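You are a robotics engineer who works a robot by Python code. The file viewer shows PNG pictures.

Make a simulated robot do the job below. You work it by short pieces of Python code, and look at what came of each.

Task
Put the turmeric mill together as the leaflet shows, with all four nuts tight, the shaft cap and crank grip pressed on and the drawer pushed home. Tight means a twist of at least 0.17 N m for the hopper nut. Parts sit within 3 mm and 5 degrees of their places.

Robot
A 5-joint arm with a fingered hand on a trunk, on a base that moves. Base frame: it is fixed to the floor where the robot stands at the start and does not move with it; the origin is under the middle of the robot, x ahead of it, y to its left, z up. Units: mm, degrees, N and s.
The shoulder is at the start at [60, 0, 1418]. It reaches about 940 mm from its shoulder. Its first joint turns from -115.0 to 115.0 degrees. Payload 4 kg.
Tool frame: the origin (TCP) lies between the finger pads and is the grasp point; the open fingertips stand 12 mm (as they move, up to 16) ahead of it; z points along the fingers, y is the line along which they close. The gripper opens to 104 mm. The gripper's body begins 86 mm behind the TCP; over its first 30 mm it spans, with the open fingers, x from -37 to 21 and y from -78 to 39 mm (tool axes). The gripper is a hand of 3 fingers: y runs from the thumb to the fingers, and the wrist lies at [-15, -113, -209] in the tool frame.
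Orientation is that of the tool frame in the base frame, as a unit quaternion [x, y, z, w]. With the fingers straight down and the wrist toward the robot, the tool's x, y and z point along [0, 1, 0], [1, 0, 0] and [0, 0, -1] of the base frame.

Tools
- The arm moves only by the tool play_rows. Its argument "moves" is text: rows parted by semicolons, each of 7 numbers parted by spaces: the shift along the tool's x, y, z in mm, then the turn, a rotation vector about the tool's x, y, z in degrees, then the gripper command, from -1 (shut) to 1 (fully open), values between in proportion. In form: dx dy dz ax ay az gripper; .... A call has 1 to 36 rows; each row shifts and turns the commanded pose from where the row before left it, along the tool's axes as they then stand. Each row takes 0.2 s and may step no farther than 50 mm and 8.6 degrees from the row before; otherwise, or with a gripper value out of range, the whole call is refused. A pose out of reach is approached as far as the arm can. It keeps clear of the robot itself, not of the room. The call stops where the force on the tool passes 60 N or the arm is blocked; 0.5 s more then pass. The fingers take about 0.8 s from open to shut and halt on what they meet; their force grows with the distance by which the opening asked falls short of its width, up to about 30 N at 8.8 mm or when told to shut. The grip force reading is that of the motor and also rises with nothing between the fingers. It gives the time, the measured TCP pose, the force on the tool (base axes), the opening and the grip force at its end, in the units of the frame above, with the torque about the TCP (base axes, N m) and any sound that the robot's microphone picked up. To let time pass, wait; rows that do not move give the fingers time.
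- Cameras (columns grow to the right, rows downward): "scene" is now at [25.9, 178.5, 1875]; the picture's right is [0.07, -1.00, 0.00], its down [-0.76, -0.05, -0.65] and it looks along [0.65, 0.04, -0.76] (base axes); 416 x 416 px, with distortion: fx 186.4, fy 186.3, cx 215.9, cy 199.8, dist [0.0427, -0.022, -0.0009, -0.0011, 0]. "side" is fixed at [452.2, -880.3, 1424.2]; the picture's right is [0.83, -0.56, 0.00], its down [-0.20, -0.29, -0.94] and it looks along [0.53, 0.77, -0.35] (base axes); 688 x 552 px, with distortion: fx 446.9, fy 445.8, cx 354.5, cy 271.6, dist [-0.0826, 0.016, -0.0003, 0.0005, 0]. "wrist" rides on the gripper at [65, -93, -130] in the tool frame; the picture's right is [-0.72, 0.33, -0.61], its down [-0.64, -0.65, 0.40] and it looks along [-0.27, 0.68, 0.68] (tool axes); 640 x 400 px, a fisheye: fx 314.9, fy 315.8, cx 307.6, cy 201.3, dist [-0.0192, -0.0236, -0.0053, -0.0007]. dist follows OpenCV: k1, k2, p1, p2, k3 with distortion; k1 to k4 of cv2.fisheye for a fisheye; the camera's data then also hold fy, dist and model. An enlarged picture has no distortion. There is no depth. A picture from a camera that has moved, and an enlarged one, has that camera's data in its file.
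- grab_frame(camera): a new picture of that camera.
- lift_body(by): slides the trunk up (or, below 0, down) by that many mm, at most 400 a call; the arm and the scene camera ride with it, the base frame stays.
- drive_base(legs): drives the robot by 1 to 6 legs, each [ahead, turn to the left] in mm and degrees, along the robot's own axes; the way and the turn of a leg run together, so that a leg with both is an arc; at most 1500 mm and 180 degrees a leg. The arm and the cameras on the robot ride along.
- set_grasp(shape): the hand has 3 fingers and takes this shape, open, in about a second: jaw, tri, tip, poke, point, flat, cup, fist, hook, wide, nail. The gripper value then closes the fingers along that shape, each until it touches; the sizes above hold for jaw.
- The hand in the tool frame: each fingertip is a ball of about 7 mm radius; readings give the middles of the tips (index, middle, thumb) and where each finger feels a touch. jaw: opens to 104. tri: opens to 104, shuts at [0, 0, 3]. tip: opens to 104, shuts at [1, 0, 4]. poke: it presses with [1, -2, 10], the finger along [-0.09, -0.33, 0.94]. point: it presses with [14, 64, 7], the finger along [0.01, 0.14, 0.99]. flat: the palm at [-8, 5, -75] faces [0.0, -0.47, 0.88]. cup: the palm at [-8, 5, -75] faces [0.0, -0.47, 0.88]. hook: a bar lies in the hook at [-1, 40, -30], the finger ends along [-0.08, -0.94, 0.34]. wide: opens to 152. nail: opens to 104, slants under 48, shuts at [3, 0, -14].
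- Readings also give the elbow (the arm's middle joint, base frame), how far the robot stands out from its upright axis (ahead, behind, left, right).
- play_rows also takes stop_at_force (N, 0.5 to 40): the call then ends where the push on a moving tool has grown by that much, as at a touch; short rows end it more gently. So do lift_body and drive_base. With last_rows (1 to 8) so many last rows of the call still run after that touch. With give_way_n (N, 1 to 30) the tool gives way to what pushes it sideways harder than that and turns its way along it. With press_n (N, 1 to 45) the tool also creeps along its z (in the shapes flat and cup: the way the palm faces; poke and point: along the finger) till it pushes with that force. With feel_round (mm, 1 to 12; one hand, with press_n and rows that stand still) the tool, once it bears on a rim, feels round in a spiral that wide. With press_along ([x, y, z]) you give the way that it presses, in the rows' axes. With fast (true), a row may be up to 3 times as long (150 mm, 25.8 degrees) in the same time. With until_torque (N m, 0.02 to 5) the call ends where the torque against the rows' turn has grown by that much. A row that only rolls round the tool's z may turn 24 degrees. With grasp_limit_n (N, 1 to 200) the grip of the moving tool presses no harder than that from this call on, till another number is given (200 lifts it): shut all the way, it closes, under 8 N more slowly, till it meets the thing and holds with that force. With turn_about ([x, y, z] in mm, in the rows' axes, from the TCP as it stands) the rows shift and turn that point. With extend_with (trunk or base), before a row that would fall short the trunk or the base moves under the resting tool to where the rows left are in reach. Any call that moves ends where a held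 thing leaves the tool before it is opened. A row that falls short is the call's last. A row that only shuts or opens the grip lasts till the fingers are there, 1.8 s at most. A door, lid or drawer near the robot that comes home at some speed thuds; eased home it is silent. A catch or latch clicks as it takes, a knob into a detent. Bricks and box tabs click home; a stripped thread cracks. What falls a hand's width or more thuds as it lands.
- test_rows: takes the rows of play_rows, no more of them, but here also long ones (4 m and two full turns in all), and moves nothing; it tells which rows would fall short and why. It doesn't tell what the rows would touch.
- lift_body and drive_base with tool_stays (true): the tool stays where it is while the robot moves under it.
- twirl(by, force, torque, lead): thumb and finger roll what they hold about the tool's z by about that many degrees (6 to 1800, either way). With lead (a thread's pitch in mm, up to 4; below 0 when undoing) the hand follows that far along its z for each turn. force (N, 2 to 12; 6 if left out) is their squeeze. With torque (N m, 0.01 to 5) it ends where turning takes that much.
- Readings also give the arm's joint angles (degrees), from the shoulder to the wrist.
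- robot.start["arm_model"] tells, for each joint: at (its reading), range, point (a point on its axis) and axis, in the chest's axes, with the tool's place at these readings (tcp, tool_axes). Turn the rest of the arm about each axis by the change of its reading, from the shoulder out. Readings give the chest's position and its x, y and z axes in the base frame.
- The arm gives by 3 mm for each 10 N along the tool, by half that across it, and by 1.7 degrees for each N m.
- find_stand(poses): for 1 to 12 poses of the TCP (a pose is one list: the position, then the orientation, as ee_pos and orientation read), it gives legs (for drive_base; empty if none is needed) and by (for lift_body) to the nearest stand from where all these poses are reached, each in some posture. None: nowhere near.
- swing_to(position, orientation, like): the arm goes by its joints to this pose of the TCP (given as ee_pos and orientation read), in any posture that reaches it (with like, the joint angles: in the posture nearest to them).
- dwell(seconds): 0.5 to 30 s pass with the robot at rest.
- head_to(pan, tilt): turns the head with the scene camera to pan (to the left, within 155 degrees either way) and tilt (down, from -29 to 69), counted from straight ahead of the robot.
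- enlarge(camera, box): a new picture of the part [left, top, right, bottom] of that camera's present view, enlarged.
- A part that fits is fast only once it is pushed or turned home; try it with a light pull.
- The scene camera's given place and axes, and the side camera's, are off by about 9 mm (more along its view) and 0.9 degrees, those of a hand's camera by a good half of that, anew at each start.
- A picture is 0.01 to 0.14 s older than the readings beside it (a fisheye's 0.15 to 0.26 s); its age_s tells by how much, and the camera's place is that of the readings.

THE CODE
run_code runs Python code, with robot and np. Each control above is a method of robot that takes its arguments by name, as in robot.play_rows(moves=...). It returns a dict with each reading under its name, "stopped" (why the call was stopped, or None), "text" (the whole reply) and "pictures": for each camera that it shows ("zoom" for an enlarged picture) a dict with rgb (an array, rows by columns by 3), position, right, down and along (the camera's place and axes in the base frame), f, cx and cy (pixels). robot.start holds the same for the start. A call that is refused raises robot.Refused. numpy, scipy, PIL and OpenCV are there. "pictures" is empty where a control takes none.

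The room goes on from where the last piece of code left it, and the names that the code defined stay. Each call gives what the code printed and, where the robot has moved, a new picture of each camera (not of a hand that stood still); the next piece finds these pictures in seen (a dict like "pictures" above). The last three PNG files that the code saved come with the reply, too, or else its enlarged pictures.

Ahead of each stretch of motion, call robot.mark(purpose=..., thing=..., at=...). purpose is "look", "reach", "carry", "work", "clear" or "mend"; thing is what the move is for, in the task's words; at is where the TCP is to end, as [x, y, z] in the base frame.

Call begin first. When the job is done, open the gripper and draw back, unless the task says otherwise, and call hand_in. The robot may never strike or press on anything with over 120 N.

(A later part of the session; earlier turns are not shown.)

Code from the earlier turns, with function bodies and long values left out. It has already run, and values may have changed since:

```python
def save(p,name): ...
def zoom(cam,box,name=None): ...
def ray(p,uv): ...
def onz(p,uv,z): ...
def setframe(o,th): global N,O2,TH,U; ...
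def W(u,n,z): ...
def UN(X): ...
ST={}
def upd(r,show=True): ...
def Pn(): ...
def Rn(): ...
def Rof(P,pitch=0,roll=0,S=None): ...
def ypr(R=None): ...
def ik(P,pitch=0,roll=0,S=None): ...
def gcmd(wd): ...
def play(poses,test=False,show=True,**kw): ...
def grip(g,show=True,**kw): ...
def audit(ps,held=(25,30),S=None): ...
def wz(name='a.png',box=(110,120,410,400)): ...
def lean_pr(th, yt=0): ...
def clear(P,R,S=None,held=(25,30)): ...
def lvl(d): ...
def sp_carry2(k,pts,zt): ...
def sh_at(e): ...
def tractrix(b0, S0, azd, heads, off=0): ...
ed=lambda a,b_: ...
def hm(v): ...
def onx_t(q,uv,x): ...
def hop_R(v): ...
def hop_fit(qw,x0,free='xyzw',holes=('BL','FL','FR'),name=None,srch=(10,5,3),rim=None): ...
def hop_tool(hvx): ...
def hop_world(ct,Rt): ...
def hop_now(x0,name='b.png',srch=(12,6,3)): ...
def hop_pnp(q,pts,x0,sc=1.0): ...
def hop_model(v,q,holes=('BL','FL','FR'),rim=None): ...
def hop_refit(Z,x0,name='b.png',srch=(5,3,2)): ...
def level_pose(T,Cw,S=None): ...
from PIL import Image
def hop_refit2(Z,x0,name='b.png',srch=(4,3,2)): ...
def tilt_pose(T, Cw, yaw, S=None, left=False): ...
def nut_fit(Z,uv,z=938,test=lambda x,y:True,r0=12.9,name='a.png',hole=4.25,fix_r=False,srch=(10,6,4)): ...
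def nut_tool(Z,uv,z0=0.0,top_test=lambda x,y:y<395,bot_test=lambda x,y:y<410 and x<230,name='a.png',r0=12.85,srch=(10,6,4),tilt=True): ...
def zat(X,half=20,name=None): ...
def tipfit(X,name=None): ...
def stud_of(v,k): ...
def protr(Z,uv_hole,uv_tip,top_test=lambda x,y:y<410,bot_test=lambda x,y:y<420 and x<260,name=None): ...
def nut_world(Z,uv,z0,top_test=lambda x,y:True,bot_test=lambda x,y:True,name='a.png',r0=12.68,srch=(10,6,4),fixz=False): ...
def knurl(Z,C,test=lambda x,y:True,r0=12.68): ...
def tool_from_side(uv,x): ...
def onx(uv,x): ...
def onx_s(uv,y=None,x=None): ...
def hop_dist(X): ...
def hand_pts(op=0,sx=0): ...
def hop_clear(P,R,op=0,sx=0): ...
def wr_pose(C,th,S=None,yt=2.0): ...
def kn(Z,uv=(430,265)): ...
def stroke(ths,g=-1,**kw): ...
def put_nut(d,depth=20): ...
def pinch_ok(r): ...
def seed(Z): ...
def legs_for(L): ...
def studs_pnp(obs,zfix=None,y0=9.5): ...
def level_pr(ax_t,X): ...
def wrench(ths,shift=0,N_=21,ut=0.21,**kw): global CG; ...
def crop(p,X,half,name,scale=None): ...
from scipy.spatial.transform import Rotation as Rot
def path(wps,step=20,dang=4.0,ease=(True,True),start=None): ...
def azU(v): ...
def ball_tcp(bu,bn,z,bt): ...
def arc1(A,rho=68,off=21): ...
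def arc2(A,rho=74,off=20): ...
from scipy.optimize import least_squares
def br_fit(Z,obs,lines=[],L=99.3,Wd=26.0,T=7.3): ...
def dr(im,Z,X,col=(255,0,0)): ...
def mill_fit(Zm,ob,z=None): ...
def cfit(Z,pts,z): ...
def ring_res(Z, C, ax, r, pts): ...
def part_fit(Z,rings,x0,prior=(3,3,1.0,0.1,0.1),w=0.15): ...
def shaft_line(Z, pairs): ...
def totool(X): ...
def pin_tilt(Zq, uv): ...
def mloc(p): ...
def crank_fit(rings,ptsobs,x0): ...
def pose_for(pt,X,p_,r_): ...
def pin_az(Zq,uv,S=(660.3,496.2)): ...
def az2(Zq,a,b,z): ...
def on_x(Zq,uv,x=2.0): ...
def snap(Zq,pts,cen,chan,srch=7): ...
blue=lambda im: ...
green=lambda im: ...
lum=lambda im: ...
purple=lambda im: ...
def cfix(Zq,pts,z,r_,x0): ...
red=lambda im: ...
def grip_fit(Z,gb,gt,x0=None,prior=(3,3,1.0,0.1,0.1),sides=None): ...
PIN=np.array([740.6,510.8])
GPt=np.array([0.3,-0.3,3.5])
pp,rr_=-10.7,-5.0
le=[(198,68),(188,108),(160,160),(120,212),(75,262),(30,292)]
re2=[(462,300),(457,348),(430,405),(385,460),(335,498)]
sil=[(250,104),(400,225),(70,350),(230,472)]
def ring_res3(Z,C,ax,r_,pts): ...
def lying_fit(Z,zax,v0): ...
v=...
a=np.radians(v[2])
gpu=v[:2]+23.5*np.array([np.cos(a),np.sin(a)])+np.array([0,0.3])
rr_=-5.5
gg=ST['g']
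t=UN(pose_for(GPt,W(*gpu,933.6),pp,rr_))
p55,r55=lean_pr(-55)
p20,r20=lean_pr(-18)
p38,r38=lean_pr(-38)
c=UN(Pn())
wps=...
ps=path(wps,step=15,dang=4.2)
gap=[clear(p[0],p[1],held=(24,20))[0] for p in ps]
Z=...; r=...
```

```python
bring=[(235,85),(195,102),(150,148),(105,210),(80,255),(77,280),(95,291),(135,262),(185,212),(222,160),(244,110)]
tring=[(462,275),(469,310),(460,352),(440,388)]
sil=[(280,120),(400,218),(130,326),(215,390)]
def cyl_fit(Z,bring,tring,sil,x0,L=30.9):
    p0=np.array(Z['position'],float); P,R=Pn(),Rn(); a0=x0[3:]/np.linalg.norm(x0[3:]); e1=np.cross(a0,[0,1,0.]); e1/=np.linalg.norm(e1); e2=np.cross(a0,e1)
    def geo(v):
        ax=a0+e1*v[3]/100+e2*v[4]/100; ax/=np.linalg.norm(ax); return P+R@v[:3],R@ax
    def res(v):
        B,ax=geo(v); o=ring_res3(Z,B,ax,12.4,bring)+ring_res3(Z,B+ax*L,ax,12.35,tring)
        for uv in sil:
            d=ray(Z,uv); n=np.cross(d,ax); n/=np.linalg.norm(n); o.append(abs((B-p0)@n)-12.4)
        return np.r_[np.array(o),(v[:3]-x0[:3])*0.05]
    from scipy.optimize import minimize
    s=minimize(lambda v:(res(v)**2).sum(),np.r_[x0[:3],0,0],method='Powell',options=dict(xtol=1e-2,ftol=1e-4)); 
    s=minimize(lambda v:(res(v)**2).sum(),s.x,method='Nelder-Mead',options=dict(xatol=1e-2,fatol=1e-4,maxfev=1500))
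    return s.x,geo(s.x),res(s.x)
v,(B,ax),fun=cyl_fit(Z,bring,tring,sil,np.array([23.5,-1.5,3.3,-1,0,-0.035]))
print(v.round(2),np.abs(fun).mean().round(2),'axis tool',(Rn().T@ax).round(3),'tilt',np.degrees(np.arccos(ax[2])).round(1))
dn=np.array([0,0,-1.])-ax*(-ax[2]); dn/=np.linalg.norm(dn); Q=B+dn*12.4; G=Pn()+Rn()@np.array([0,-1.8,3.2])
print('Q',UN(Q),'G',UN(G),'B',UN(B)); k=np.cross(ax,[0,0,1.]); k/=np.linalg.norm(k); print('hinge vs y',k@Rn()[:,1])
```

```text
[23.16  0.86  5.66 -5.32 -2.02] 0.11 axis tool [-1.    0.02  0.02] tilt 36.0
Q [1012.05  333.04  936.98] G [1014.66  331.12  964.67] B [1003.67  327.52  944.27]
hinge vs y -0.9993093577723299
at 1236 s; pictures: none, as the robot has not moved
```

```python
c=UN(Pn()); P0_=Pn().copy()
ps=path([(c[0],c[1],c[2]-8,p55,r55,-1)],step=4,ease=(False,False))+path([(c[0],c[1],c[2]-17,p55,r55,-1)],step=1.1,ease=(False,False),start=np.array([c[0],c[1],c[2]-8,p55,r55,-1]))
r=play(ps,stop_at_force=1.6)
r=robot.dwell(seconds=0.5); upd(r); print(r['mean force'],r.get('touch'),'down',P0_[2]-Pn()[2])
dz=Pn()-P0_; Qc=Q+dz; Gc=G+dz
W0=robot.grab_frame(camera='wrist')['pictures']['wrist']
Za=wz('a.png',(240,205,350,315))
if r['mean force'][2]>-5 and P0_[2]-Pn()[2]<16:
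    Pc=Pn().copy(); ps=[]
    for s in (0.1,0.22,0.36,0.5,0.64,0.78,0.9,1.0,1.0):
        Gs=Qc+Rot.from_rotvec(k*np.radians(36*s)).apply(Gc-Qc)
        P=Pc+(Gs-Gc)-np.array([0,0,1.3]); ps.append((P,Rof(P,p55,r55),-1))
    print([UN(p[0]).round(1).tolist() for p in ps])
    r=play(ps,stop_at_force=7)
    r=robot.dwell(seconds=0.5); upd(r); print(r['mean force'],r['fingertips'],r.get('touch'))
    W0=robot.grab_frame(camera='wrist')['pictures']['wrist']
    Z=wz('b.png',(240,205,350,315))
```

```text
t1239 P [1310.4 -378.1  955.1] UN [1010.55  330.39  955.1 ] ypr [ 24.85  25.67 -67.26] F [-0.4 -0.5  1.2] w 21.6 g 5.3 stop stopped in row 9: the force on the tool changed by as much as was asked; the commanded pose now lies on the row's line, as far along as the tool got
t1239 P [1310.4 -378.1  955.1] UN [1010.55  330.39  955.1 ] ypr [ 24.85  25.67 -67.26] F [ 0.1 -0.6  0.9] w 21.6 g 4.5 stop None
[0.05, 0.16, 0.71] [[0.3, 11.4, 3.1], None, [0.6, -13.8, 3.3]] down 11.399999999999977
[[1009.1, 329.4, 953.8], [1007.4, 328.3, 953.7], [1005.3, 327.0, 953.3], [1003.4, 325.7, 952.8], [1001.4, 324.4, 952.0], [999.6, 323.1, 951.1], [998.0, 322.1, 950.1], [996.8, 321.3, 949.2], [996.8, 321.3, 949.2]]
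t1241 P [1295.2 -372.9  949.5] UN [996.65 322.34 949.5 ] ypr [ 25.72  25.66 -66.85] F [-0.7 -0.1  1.3] w 20.5 g 4.1 stop None
t1242 P [1295.3 -373.   949.6] UN [996.79 322.35 949.6 ] ypr [ 25.82  25.72 -66.76] F [ 0.8 -0.7  1.5] w 20.4 g 4.0 stop None
[0.13, 0.51, 1.0] [[1.2, 14.2, 2.5], [-8.5, -2.2, -55.4], [0.3, -17.2, 1.5]] [[0.9, 11.5, 2.4], None, [-0.4, -13.2, 2.8]]
at 1242 s; pictures: scene, wrist, side, a.png, b.png
```

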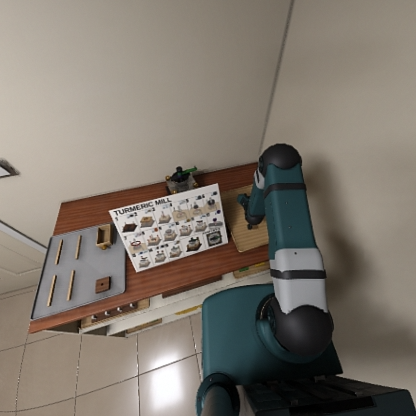

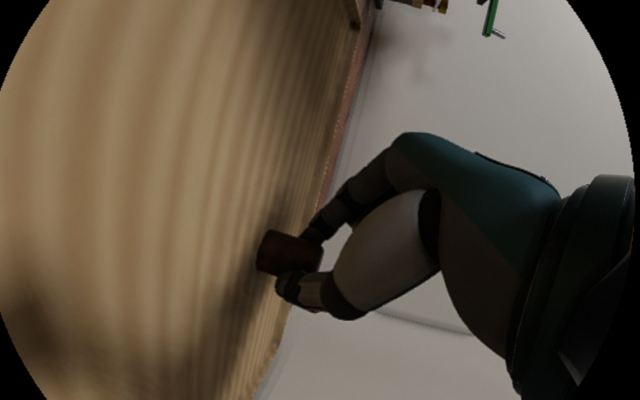

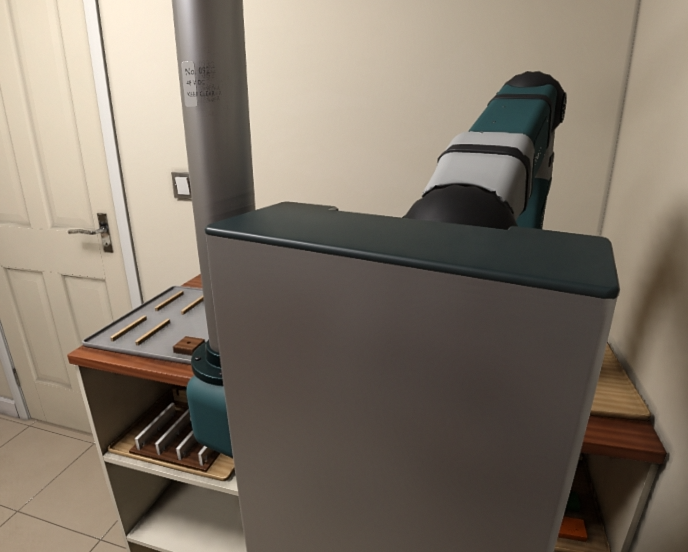

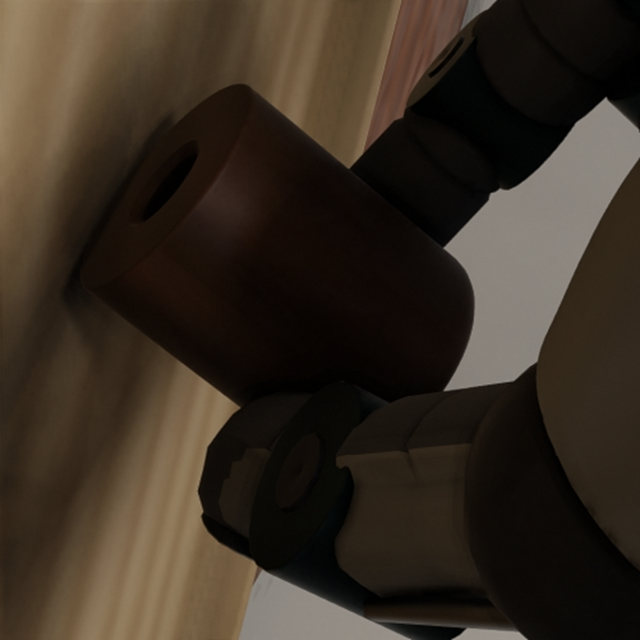

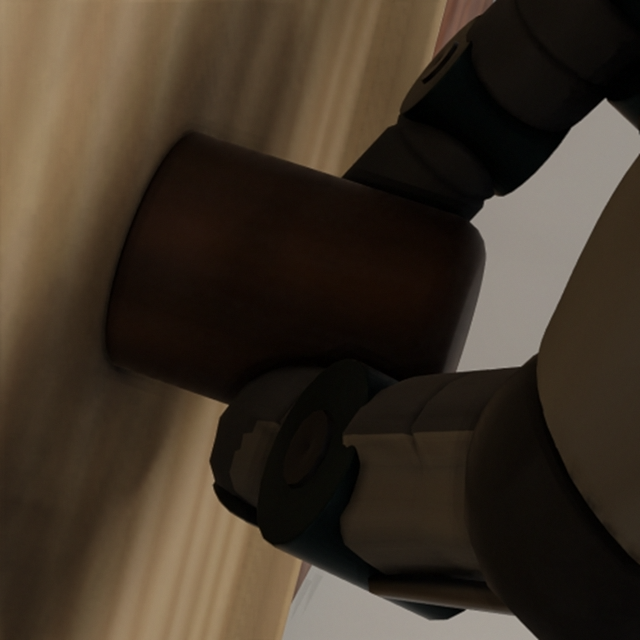

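```python
G=Pn()+Rn()@np.array([0,-1.0,3.0]); cg=UN(G)[:2]; print(cg)
g46=gcmd(46); r=grip(g46)
wps=[]
for th,dzz in ((-45,3),(-30,10),(-14,21),(0,30)):
    p_,r_=lean_pr(th); t=UN(pose_for(np.array([-1.0,0,3.0]),G+np.array([0,0,dzz]),p_,r_)); wps.append((*t,p_,r_,g46))
ps=path(wps,step=12,dang=6); print(len(ps),audit(ps,held=(13,13)))
r=play(ps+[ps[-1]])
r=robot.set_grasp(shape='jaw'); upd(r); ST['g']=1
r=robot.dwell(seconds=0.5); upd(r)
W0=robot.grab_frame(camera='wrist')['pictures']['wrist']
Z=zat(W(*cg,942),45,'a.png')
```

```text
[999.39 322.81]
t1243 P [1295.2 -372.9  949.3] UN [996.65 322.34 949.3 ] ypr [ 25.82  25.72 -66.76] F [0.  0.5 0.2] w 46.4 g 0.2 stop None
tips [[0.8, 29.9, 3.9], [-9.2, -4.1, -47.9], [-0.5, -30.3, 2.7]] touch None
rows 14 leaflet gap 73 cam at [997.78 322.86 972.81] D 444..484 wall 167
14 True
t1246 P [1296.6 -373.5  979.9] UN [998.02 323.   979.9 ] ypr [21.73  0.07 -0.16] F [-0.3 -0.1  0.5] w 46.9 g 0.0 stop None
t1247 P [1296.7 -373.5  979.7] UN [998.09 323.08 979.7 ] ypr [21.8   0.07 -0.16] F [-0.3  0.2 -0.3] w 92.0 g 0.0 stop None
t1248 P [1296.7 -373.5  979.8] UN [998.09 323.08 979.8 ] ypr [21.8   0.07 -0.16] F [ 0.1 -0.6  0.2] w 98.1 g 0.0 stop None
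at 1248 s; pictures: scene, wrist, side, a.png
```

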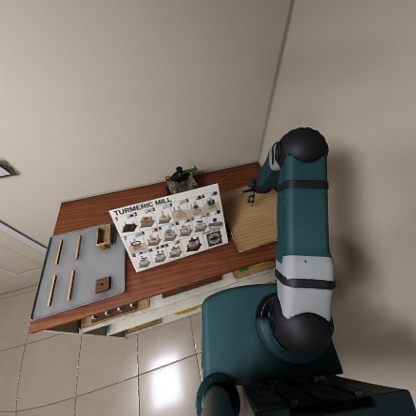

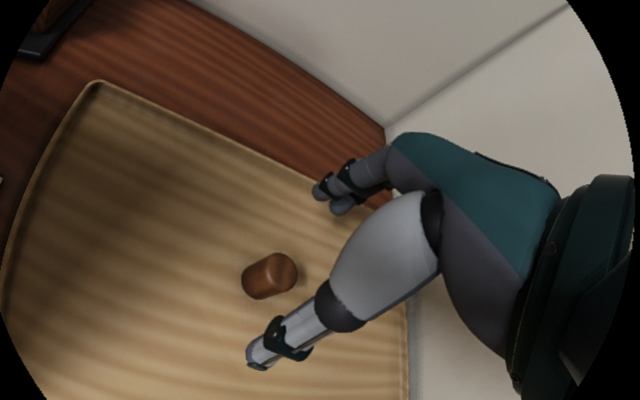

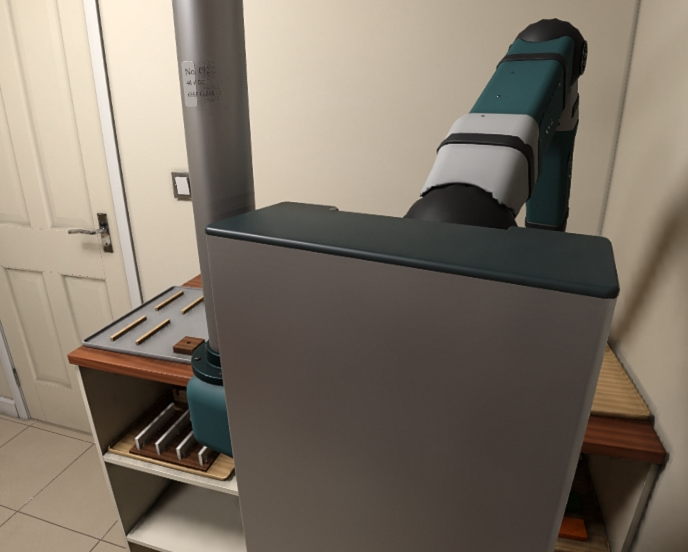

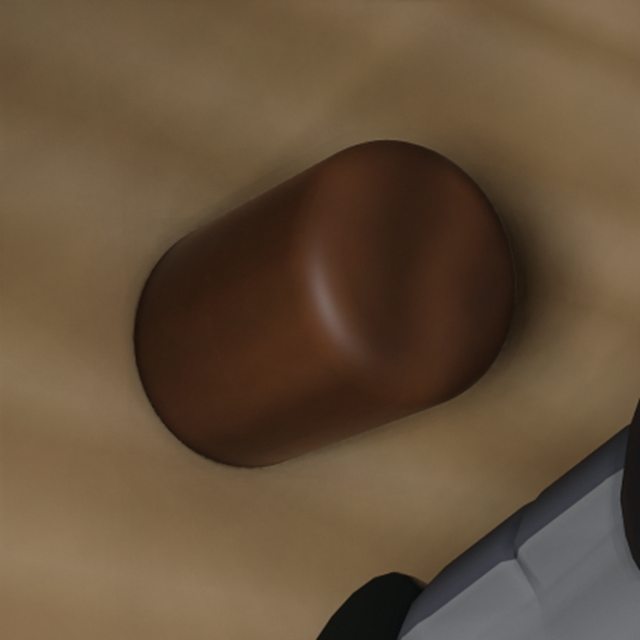

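```python
gb=snap(Z,[(175,245),(148,278),(135,330),(142,385),(170,430),(215,461),(255,467)],(250,350),red,5)
cf=cfit(Z,gb,924.9); print(cf); cg=cf[0][:2]
g36=gcmd(36)
t=ball_tcp(*cg,946.5,(-2.4,1.0))
ps=[(W(t[0],t[1],z),Rof(W(t[0],t[1],z),0,0),g) for z,g in ((978,gcmd(70)),(975,gcmd(44)),(971,g36),(966,g36),(960,g36),(954,g36),(949,g36),(946.5,g36),(946.5,g36),(946.5,g36))]
robot.mark(purpose='reach',thing='brown crank grip',at=[float(v) for v in ps[-1][0]])
r=play(ps,stop_at_force=4); print(r['fingertips'],r.get('touch'))
r=robot.dwell(seconds=0.5); upd(r)
W0=robot.grab_frame(camera='wrist')['pictures']['wrist']
Z=wz('a.png',(245,205,350,315))
```

```text
(array([1000.85,  324.85,   12.47]), 0.02)
t1250 P [1298.2 -373.3  946.9] UN [998.92 324.34 946.9 ] ypr [21.73  0.07 -0.16] F [-0.7 -0.3  0. ] w 36.9 g 0.0 stop None
[[6.1, 25.1, 4.0], [-10.8, 25.0, 4.8], [-0.1, -25.8, 3.3]] None
t1251 P [1298.  -373.4  946.9] UN [998.87 324.12 946.9 ] ypr [21.73  0.07 -0.16] F [-0.3 -1.   0.6] w 36.9 g 0.1 stop None
at 1251 s; pictures: scene, wrist, side, a.png
```

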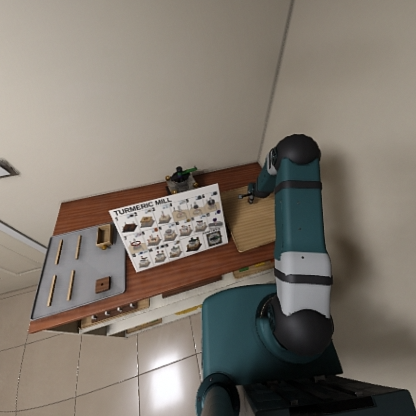

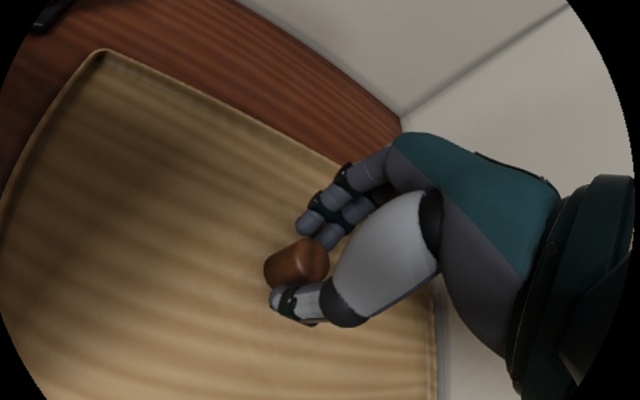

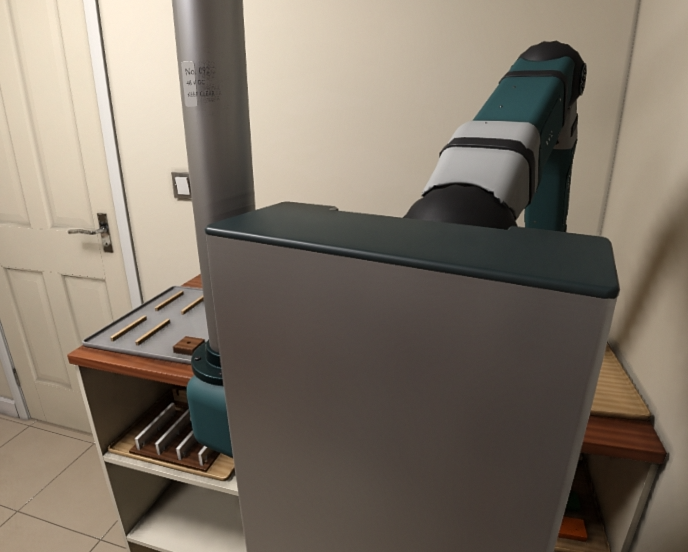

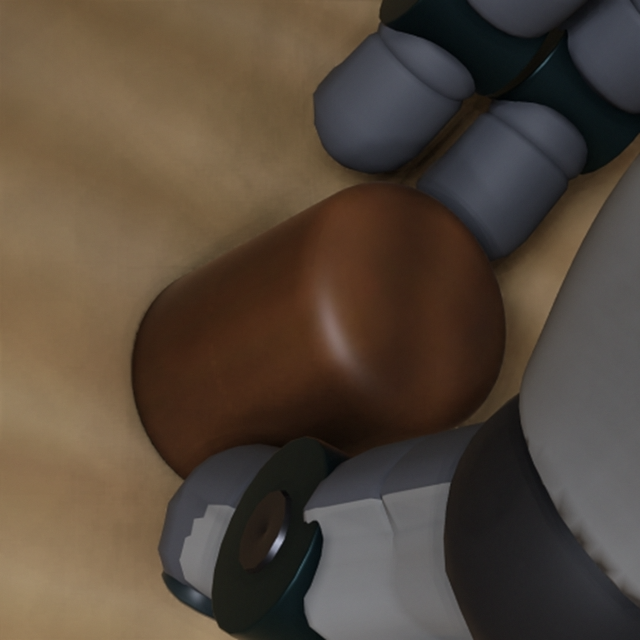

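```python
gb=snap(Z,[(168,288),(143,320),(132,370),(138,415),(158,452),(180,474)],(240,385),red,5)
cf=cfit(Z,gb,924.9); cx_=cfix(Z,gb,924.9,12.42,cf[0][:2]); print(cf,cx_)
camoff=totool(np.array(Z['position'],float))-np.array([65,-93,-129.3])
xt=totool(W(*cx_[0],943))-camoff; print(xt,camoff)
d=np.clip(xt[:2]-np.array([-1.9,1.5]),-3,3)
gg=ST['g']=g36
r=robot.play_rows(moves=f'{d[0]:.2f} {d[1]:.2f} 0 0 0 0 {gg}; 0 0 0 0 0 0 {gg}; 0 0 0 0 0 0 -1; 0 0 0 0 0 0 -1; 0 0 0 0 0 0 -1; 0 0 0 0 0 0 -1',grasp_limit_n=7); upd(r); ST['g']=-1
r=robot.dwell(seconds=0.7); upd(r); print(r['mean force'],r['fingertips'],r.get('touch'))
W0=robot.grab_frame(camera='wrist')['pictures']['wrist']
Z=wz('a.png',(245,205,350,315))
```

```text
(array([1000.24,  324.25,   12.34]), 0.02) (array([1000.33,  324.27]), 0.03)
[-0.64 -0.43  4.01] [-0.69  1.05 -0.11]
t1253 P [1295.2 -371.1  947.3] UN [995.29 323.52 947.3 ] ypr [21.8   0.07 -0.16] F [ 0.5  0.6 -0.7] w 20.0 g 5.1 stop None
t1254 P [1295.2 -371.1  947.3] UN [995.29 323.52 947.3 ] ypr [21.8   0.07 -0.16] F [-0.2 -0.4  0.2] w 19.8 g 4.4 stop None
[-0.3, 0.08, 0.14] [[6.2, 16.4, 3.9], [-10.6, 15.9, 3.8], [0.1, -17.4, 2.9]] [[4.0, 12.1, 4.0], [-9.1, 11.2, 3.9], [-1.3, -11.5, 2.7]]
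at 1254 s; pictures: scene, wrist, side, a.png
```

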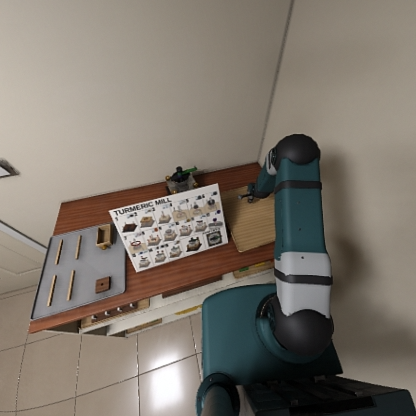

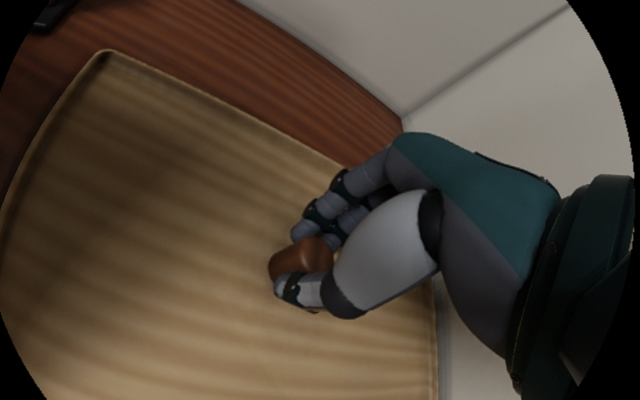

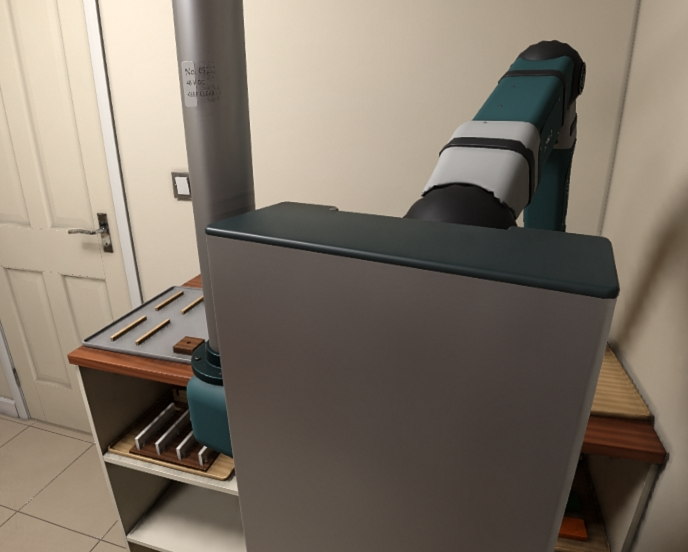

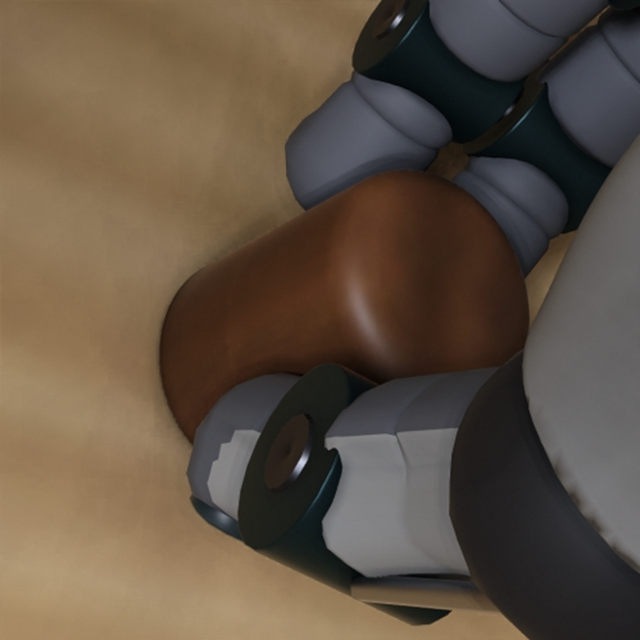

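```python
ZG3=Z
c=UN(Pn())
robot.mark(purpose='carry',thing='brown crank grip',at=[float(v) for v in W(*PIN,1101)])
ps0=path([(c[0],c[1],957,0,0,-1),(c[0]-4,c[1]+8,974,0,0,-1)],step=7,ease=(True,False))
r=play(ps0,grasp_limit_n=10); print(r['fingertips'],r.get('touch'))
ft=np.array(r['fingertips'])
if r.get('touch') and all(t is not None for t in r['touch']) and abs(ft[0,1]-ft[1,1])<2.2:
    gB_t=np.array([-1.9,1.5,22.5])
    tS=UN(pose_for(gB_t,W(*PIN,1104),0,0)); print(tS)
    wps=[(965,385,1025,0,0,-1),(905,445,1090,0,0,-1),(830,488,1124,0,0,-1),(tS[0]+30,tS[1]-4,tS[2]+3,0,0,-1),(*tS,0,0,-1)]
    ps=path(wps,step=20)
    print(len(ps)); ok=audit(ps,held=(25,26))
    if ok:
        r=play(ps+[ps[-1]]*2); print(r['fingertips'],r.get('touch'))
        r=robot.dwell(seconds=0.5); upd(r)
W0=robot.grab_frame(camera='wrist')['pictures']['wrist']
Z=wz('a.png',(245,205,350,315)); Zh=zat(W(*PIN,1090),30,'b.png'); Zs=zoom('scene',(184,160,200,178),'c.png')
```

```text
t1255 P [1300.5 -363.5  973.7] UN [993.04 332.51 973.7 ] ypr [22.34  0.19  0.21] F [ 0.1 -0.1 -0.5] w 19.8 g 7.2 stop None
[[6.2, 16.2, 3.1], [-10.6, 15.9, 3.8], [0.1, -17.4, 2.9]] [[4.2, 12.0, 3.7], [-9.6, 11.1, 4.9], [-1.8, -11.9, 3.0]]
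[ 738.84  509.14 1126.5 ]
20
rows 20 leaflet gap 53 cam at [ 951.07  402.66 1044.18] D 495..633 wall 24
t1260 P [1267.3  -54.4 1125.8] UN [ 738.16  510.5  1125.8 ] ypr [46.36 -0.44  0.32] F [-0.6 -0.3  0. ] w 19.2 g 7.2 stop None
[[5.9, 16.5, 3.7], [-10.6, 15.9, 3.8], [0.1, -17.4, 2.9]] [[4.0, 12.1, 3.9], [-9.1, 11.1, 4.6], [-0.6, -12.1, 2.7]]
t1260 P [1267.2  -54.3 1125.8] UN [ 738.02  510.49 1125.8 ] ypr [46.36 -0.44  0.32] F [0.1 0.7 0.1] w 18.7 g 6.8 stop None
at 1260 s; pictures: scene, wrist, side, a.png, b.png, c.png
```

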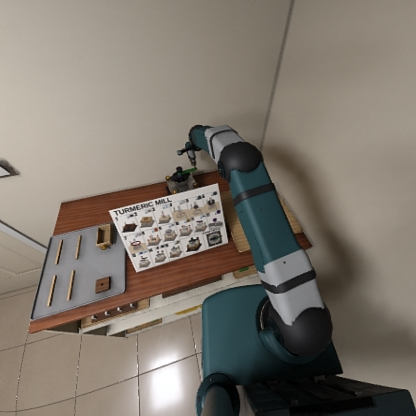

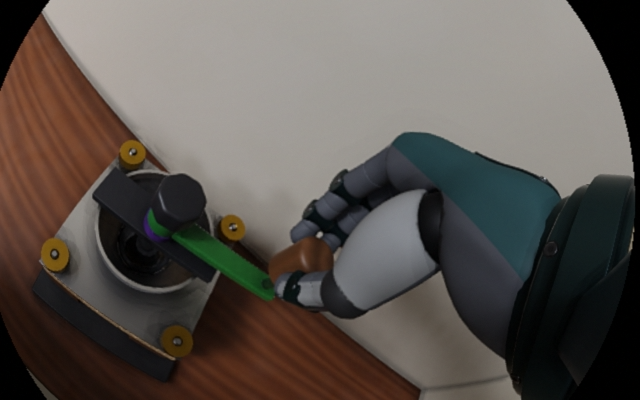

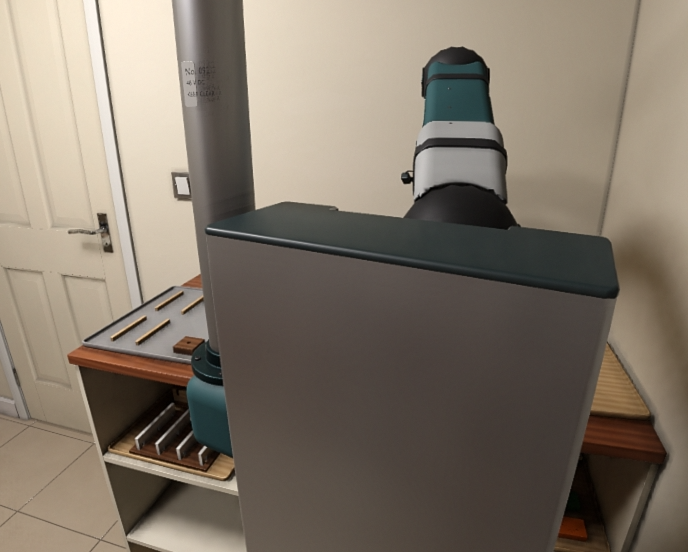

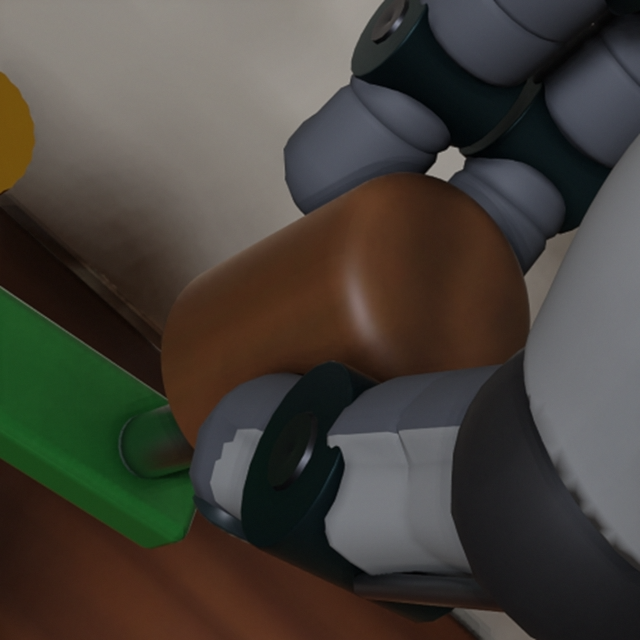

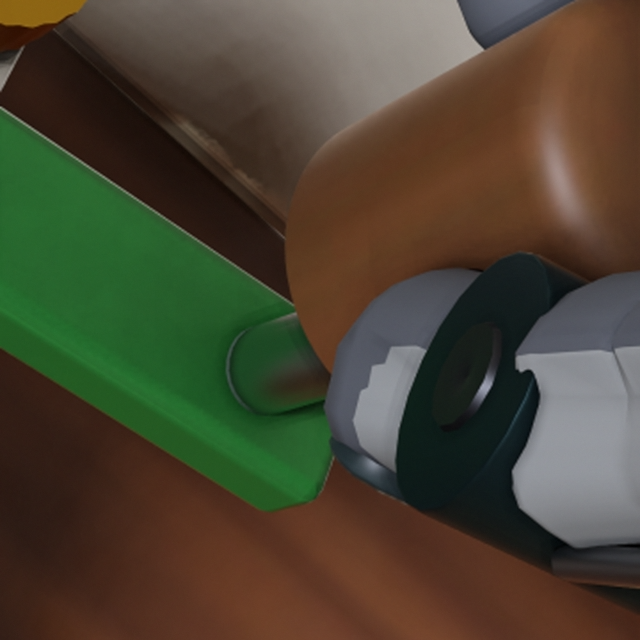

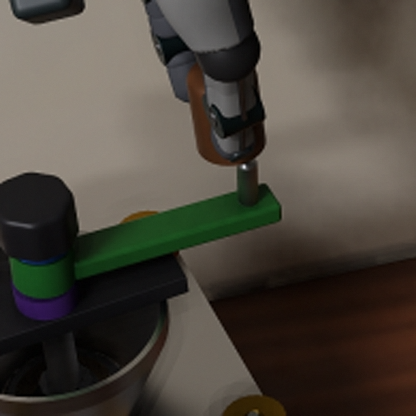

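```python
gb=snap(Z,[(195,280),(172,310),(162,350),(166,392),(180,425)],(260,360),lambda im: im[...,0]-im[...,1],5)
gt=snap(Z,[(405,173),(445,181),(485,212),(515,258),(528,310)],(420,300),lambda im: im[...,0]-im[...,2],5)
x,(C,ax),fun=part_fit(Z,[(12.35,0,gt),(12.42,30.9,gb)],np.array([-1.9,1.5,-8.4,0,0.]),prior=(3,3,0.8,0.02,0.02)); B=C+ax*30.9
print(x.round(3),fun.round(2),'bottom',UN(B),'camoff',totool(np.array(Z['position'],float))-np.array([65,-93,-129.3]))
pbs=[(248,329),(232,345),(227,370),(234,395),(252,411)]
for z in (1073,1074.5,1076): print(z,cfix(Zh,pbs,z,3.75,[740,510]),cfit(Zh,pbs,z))
c0,dv=shaft_line(Zh,[((255,325),(275,414)),((295,313),(322,402))]); nv=np.array([dv[1],-dv[0]])
print('dir',dv,'lateral (+ = grip right of pin)',(UN(B)[:2]-c0)@nv)
im=Zs['rgb'].astype(float); im=255*(im/255)**0.6
Image.fromarray(im[80:240,160:320].astype(np.uint8)).resize((800,800),Image.BICUBIC).save('c.png')
print('scene: pin top',UN(onz(Zs,(248,163),1093)),'pin base',UN(onz(Zs,(249,199),1074.5)),'cam',UN(Zs['position']))
Zm=wz('a.png',(20,120,290,390))
```

```text
[-4.28  2.5  -7.46 -0.03  0.02] [ 0.03 -0.15  0.05  0.17 -0.23 -0.01  0.01 -0.2   0.29 -0.21] bottom [ 742.76  513.93 1102.33] camoff [-1.06 -0.08  0.33]
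1073 (array([741.8 , 511.25]), 1.4) (array([746.36, 514.64,   3.85]), 0.03)
1074.5 (array([741.29, 510.42]), 1.39) (array([745.84, 513.81,   3.82]), 0.03)
1076 (array([740.77, 509.59]), 1.37) (array([745.32, 512.97,   3.78]), 0.03)
dir [0.53 0.85] lateral (+ = grip right of pin) -2.816378675354927
scene: pin top [ 763.54  511.66 1093.  ] pin base [ 762.39  512.16 1074.5 ] cam [ 649.48 -232.75 1754.9 ]
at 1260 s; pictures: c.png, a.png
```

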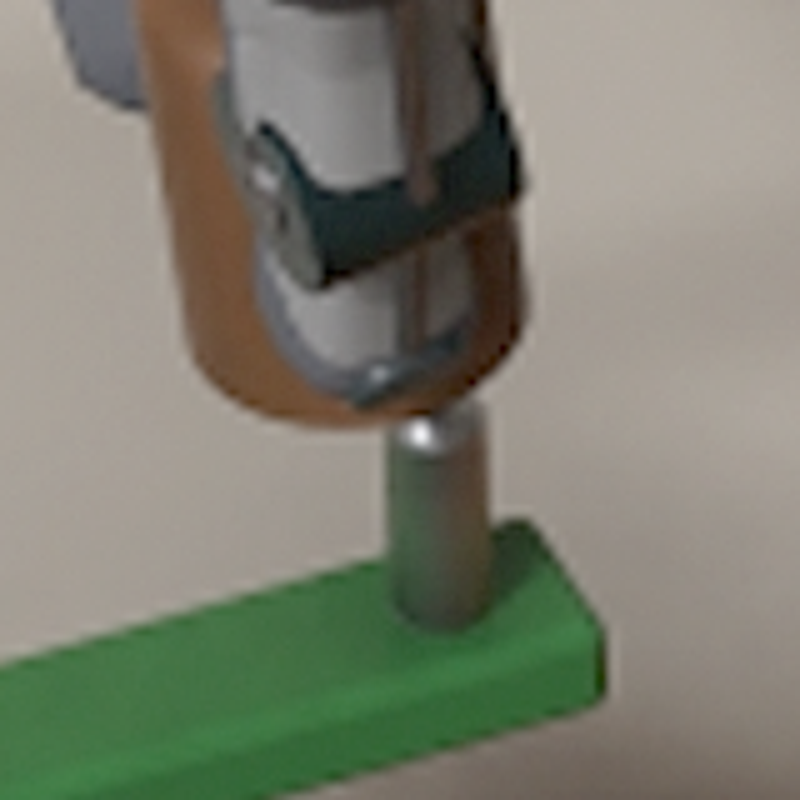

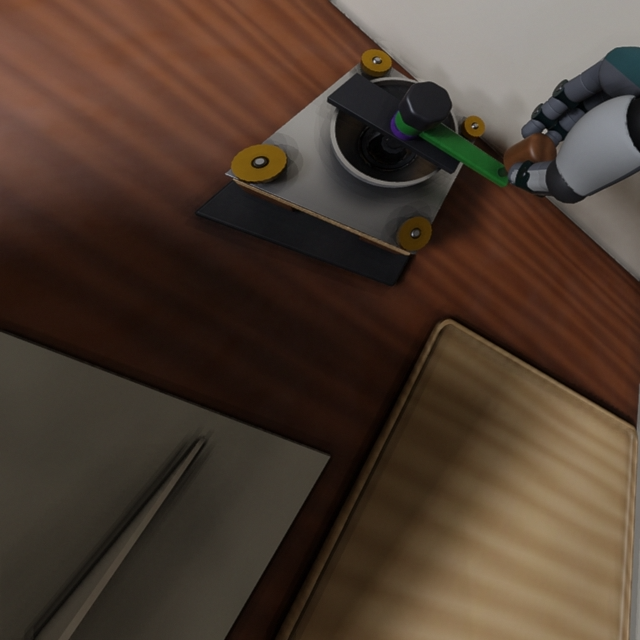

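```python
gs=UN(onz(Zs,(231.4,143.6),UN(B)[2])); psn=UN(onz(Zs,(247.4,164),1093)); print(gs,psn,psn-gs)
cs_=UN(Zs['position'])[:2]; ds=(psn[:2]-cs_)/np.linalg.norm(psn[:2]-cs_); ns=np.array([ds[1],-ds[0]])
l_s=(psn-gs)[:2]@ns; l_w=-(UN(B)[:2]-c0)@nv+0.8*nv[0]
dd=np.array([746.7,513.9])-UN(B)[:2]
A_=np.array([ns/0.5,nv/0.4,dv/1.2,ds/2.0]); b_=np.array([l_s/0.5,l_w/0.4,dd@dv/1.2,(psn-gs)[:2]@ds/2.0])
d=np.linalg.lstsq(A_,b_,rcond=None)[0]; print(l_s,l_w,dd,'->',d)
c=UN(Pn()); tg=c[:2]+d; zc0=c[2]; zb0=UN(B)[2]
s0=np.array([*tg,c[2]-5,0,0,-1])
ps=path([tuple(s0)],step=3,ease=(False,False))
r=play(ps+[ps[-1]]*2)
r=robot.dwell(seconds=0.5); upd(r)
W0=robot.grab_frame(camera='wrist')['pictures']['wrist']
Z=wz('a.png',(245,205,350,315)); Zh=zat(W(745,513,1090),24,'b.png'); Zs=zoom('scene',(184,160,200,178),'d.png')
im=Zs['rgb'].astype(float); im=255*(im/255)**0.6
Image.fromarray(im[80:240,160:320].astype(np.uint8)).resize((800,800),Image.BICUBIC).save('c.png'); save(Z,'a.png'); save(Zh,'b.png')
```

```text
[ 758.4   513.65 1102.33] [ 763.19  511.17 1093.  ] [ 4.8  -2.48 -9.33]
5.114651615708486 3.4939227041870553 [ 3.94 -0.03] -> [4.62 0.09]
t1261 P [1270.1  -59.9 1121.1] UN [ 744.14  508.99 1121.1 ] ypr [45.53  0.13 -0.53] F [0.1 0.5 0. ] w 18.7 g 6.7 stop None
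t1262 P [1270.1  -59.9 1121.1] UN [ 744.14  508.99 1121.1 ] ypr [45.53  0.13 -0.53] F [ 0.1 -0.8 -0.4] w 18.7 g 7.0 stop None
at 1262 s; pictures: scene, wrist, side, c.png, a.png, b.png
```

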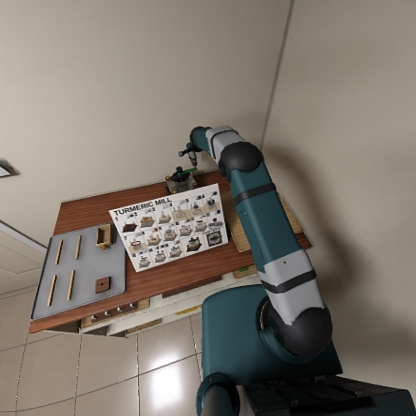

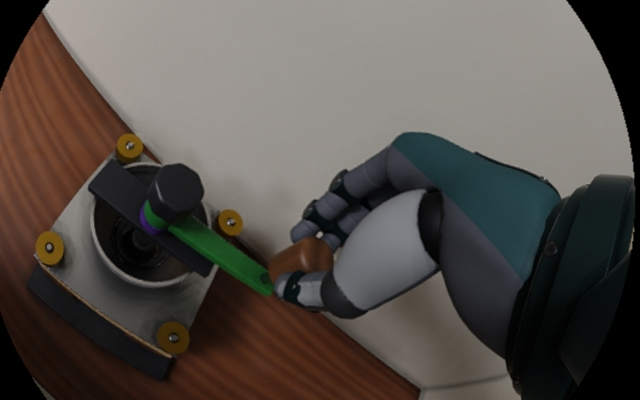

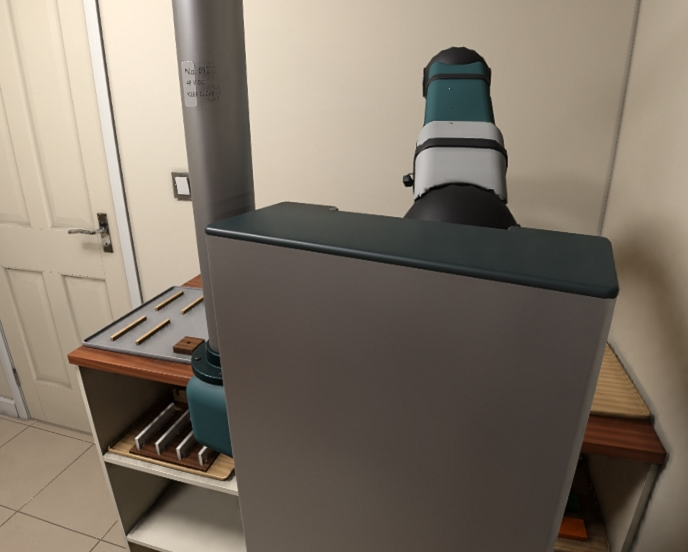

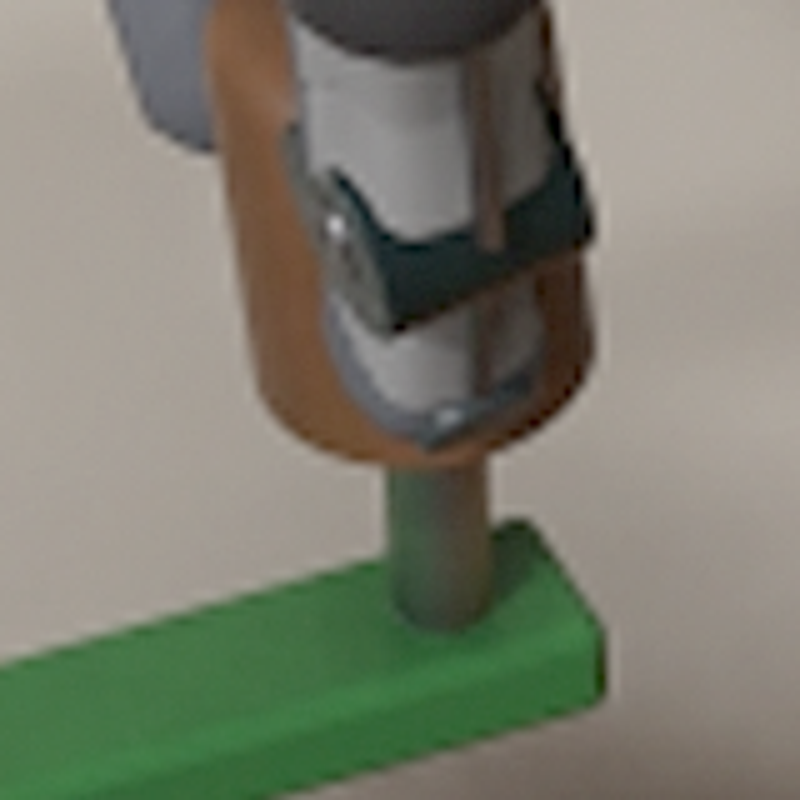

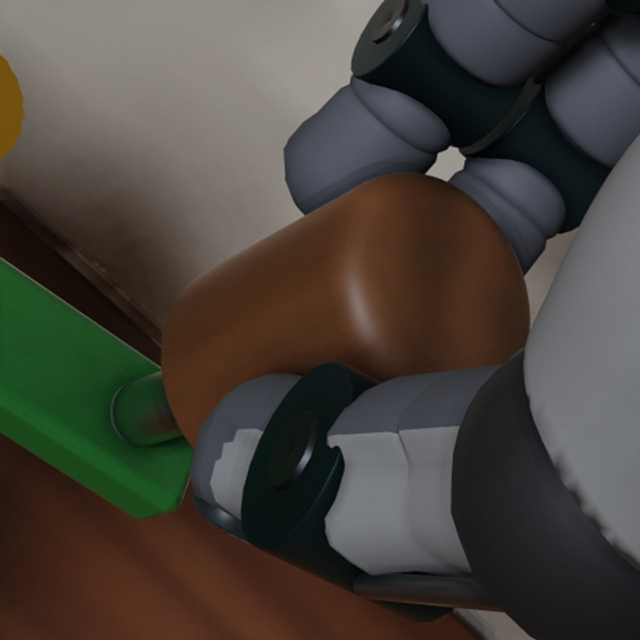

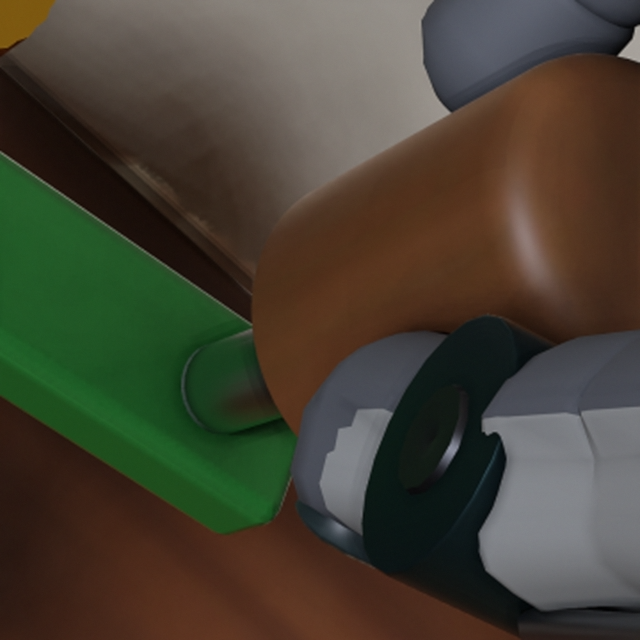

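```python
gb=snap(Z,[(195,280),(172,310),(162,350),(166,392),(180,425)],(260,360),lambda im: im[...,0]-im[...,1],5)
x,(C,ax),fun=part_fit(Z,[(12.35,0,gt),(12.42,30.9,gb)],np.array([-3,2,-8.0,-0.02,0.01]),prior=(3,3,0.8,0.02,0.02)); B=C+ax*30.9
pbs=[(205,346),(187,360),(181,385),(189,412),(208,430)]
pb_=cfit(Zh,pbs,1074.5)[0]; 
c0,dv=shaft_line(Zh,[((212,342),(232,433)),((250,330),(278,419))]); nv=np.array([dv[1],-dv[0]])
print(UN(B),pb_,'lateral',(UN(B)[:2]-c0)@nv,'axis',UN(W(0,0,0)+ax)-UN(W(0,0,0)))
d=(pb_[:2]+np.array([0.9,0.15])-UN(B)[:2]); d=np.clip((d+np.array([0.5,0]))/2,-1.2,1.2); print(d)
B_t=totool(B); Bt=B+U*d[0]+N*d[1]
pa,ra=lean_pr(3.5); pa-=0.8
ps=[]
for s,dzz in ((0.4,0.6),(0.8,1.2),(1,1.8)):
    y=ypr(); p_=y[1]+(pa-y[1])*s; r_=y[2]+(ra-y[2])*s
    P=pose_for(B_t,B+(Bt-B)*s-np.array([0,0,dzz]),p_,r_); ps.append((P,Rof(P,p_,r_),-1))
for dzz in list(np.arange(3,10,1.3))+list(np.arange(11,25.5,2.0)):
    P=pose_for(B_t,Bt-np.array([0,0,dzz])-U*max(0,dzz-6)*0.045,pa,ra); ps.append((P,Rof(P,pa,ra),-1))
zc0=Pn()[2]; zb0=UN(B)[2]
r=play(ps+[ps[-1]],stop_at_force=2.5); print(r['fingertips'],r.get('touch'),r.get('heard'))
r=robot.dwell(seconds=0.5); upd(r); print(r['mean force'],r['torque'],'down by',zc0-Pn()[2],'bottom z',zb0-(zc0-Pn()[2]))
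W0=robot.grab_frame(camera='wrist')['pictures']['wrist']
Z=wz('a.png',(245,205,350,315)); Zs=zoom('scene',(174,160,200,186),'c.png')
```

```text
[ 748.17  514.39 1097.63] [746.61 513.98   3.78] lateral 0.9297961723256737 axis [ 0.03  0.04 -1.  ]
[-0.08 -0.13]
t1265 P [1270.5  -58.2 1095.7] UN [ 743.12  510.41 1095.7 ] ypr [45.58 -0.58  6.44] F [ 0.1 -1.3  1.6] w 18.1 g 7.2 stop None
[[6.7, 16.2, 4.3], [-10.6, 15.9, 3.8], [1.1, -18.2, 2.8]] [[4.2, 10.9, 3.8], [-9.1, 12.1, 4.1], [-1.8, -13.9, 3.1]] None
t1266 P [1270.3  -58.3 1095.6] UN [ 743.07  510.2  1095.6 ] ypr [45.58 -0.58  6.44] F [ 0.2 -0.2  1. ] w 18.1 g 7.3 stop None
[0.9, -0.36, 1.7] [-0.01, -0.02, -0.01] down by 25.5 bottom z 1072.1314471920377
at 1266 s; pictures: scene, wrist, side, a.png, c.png
```

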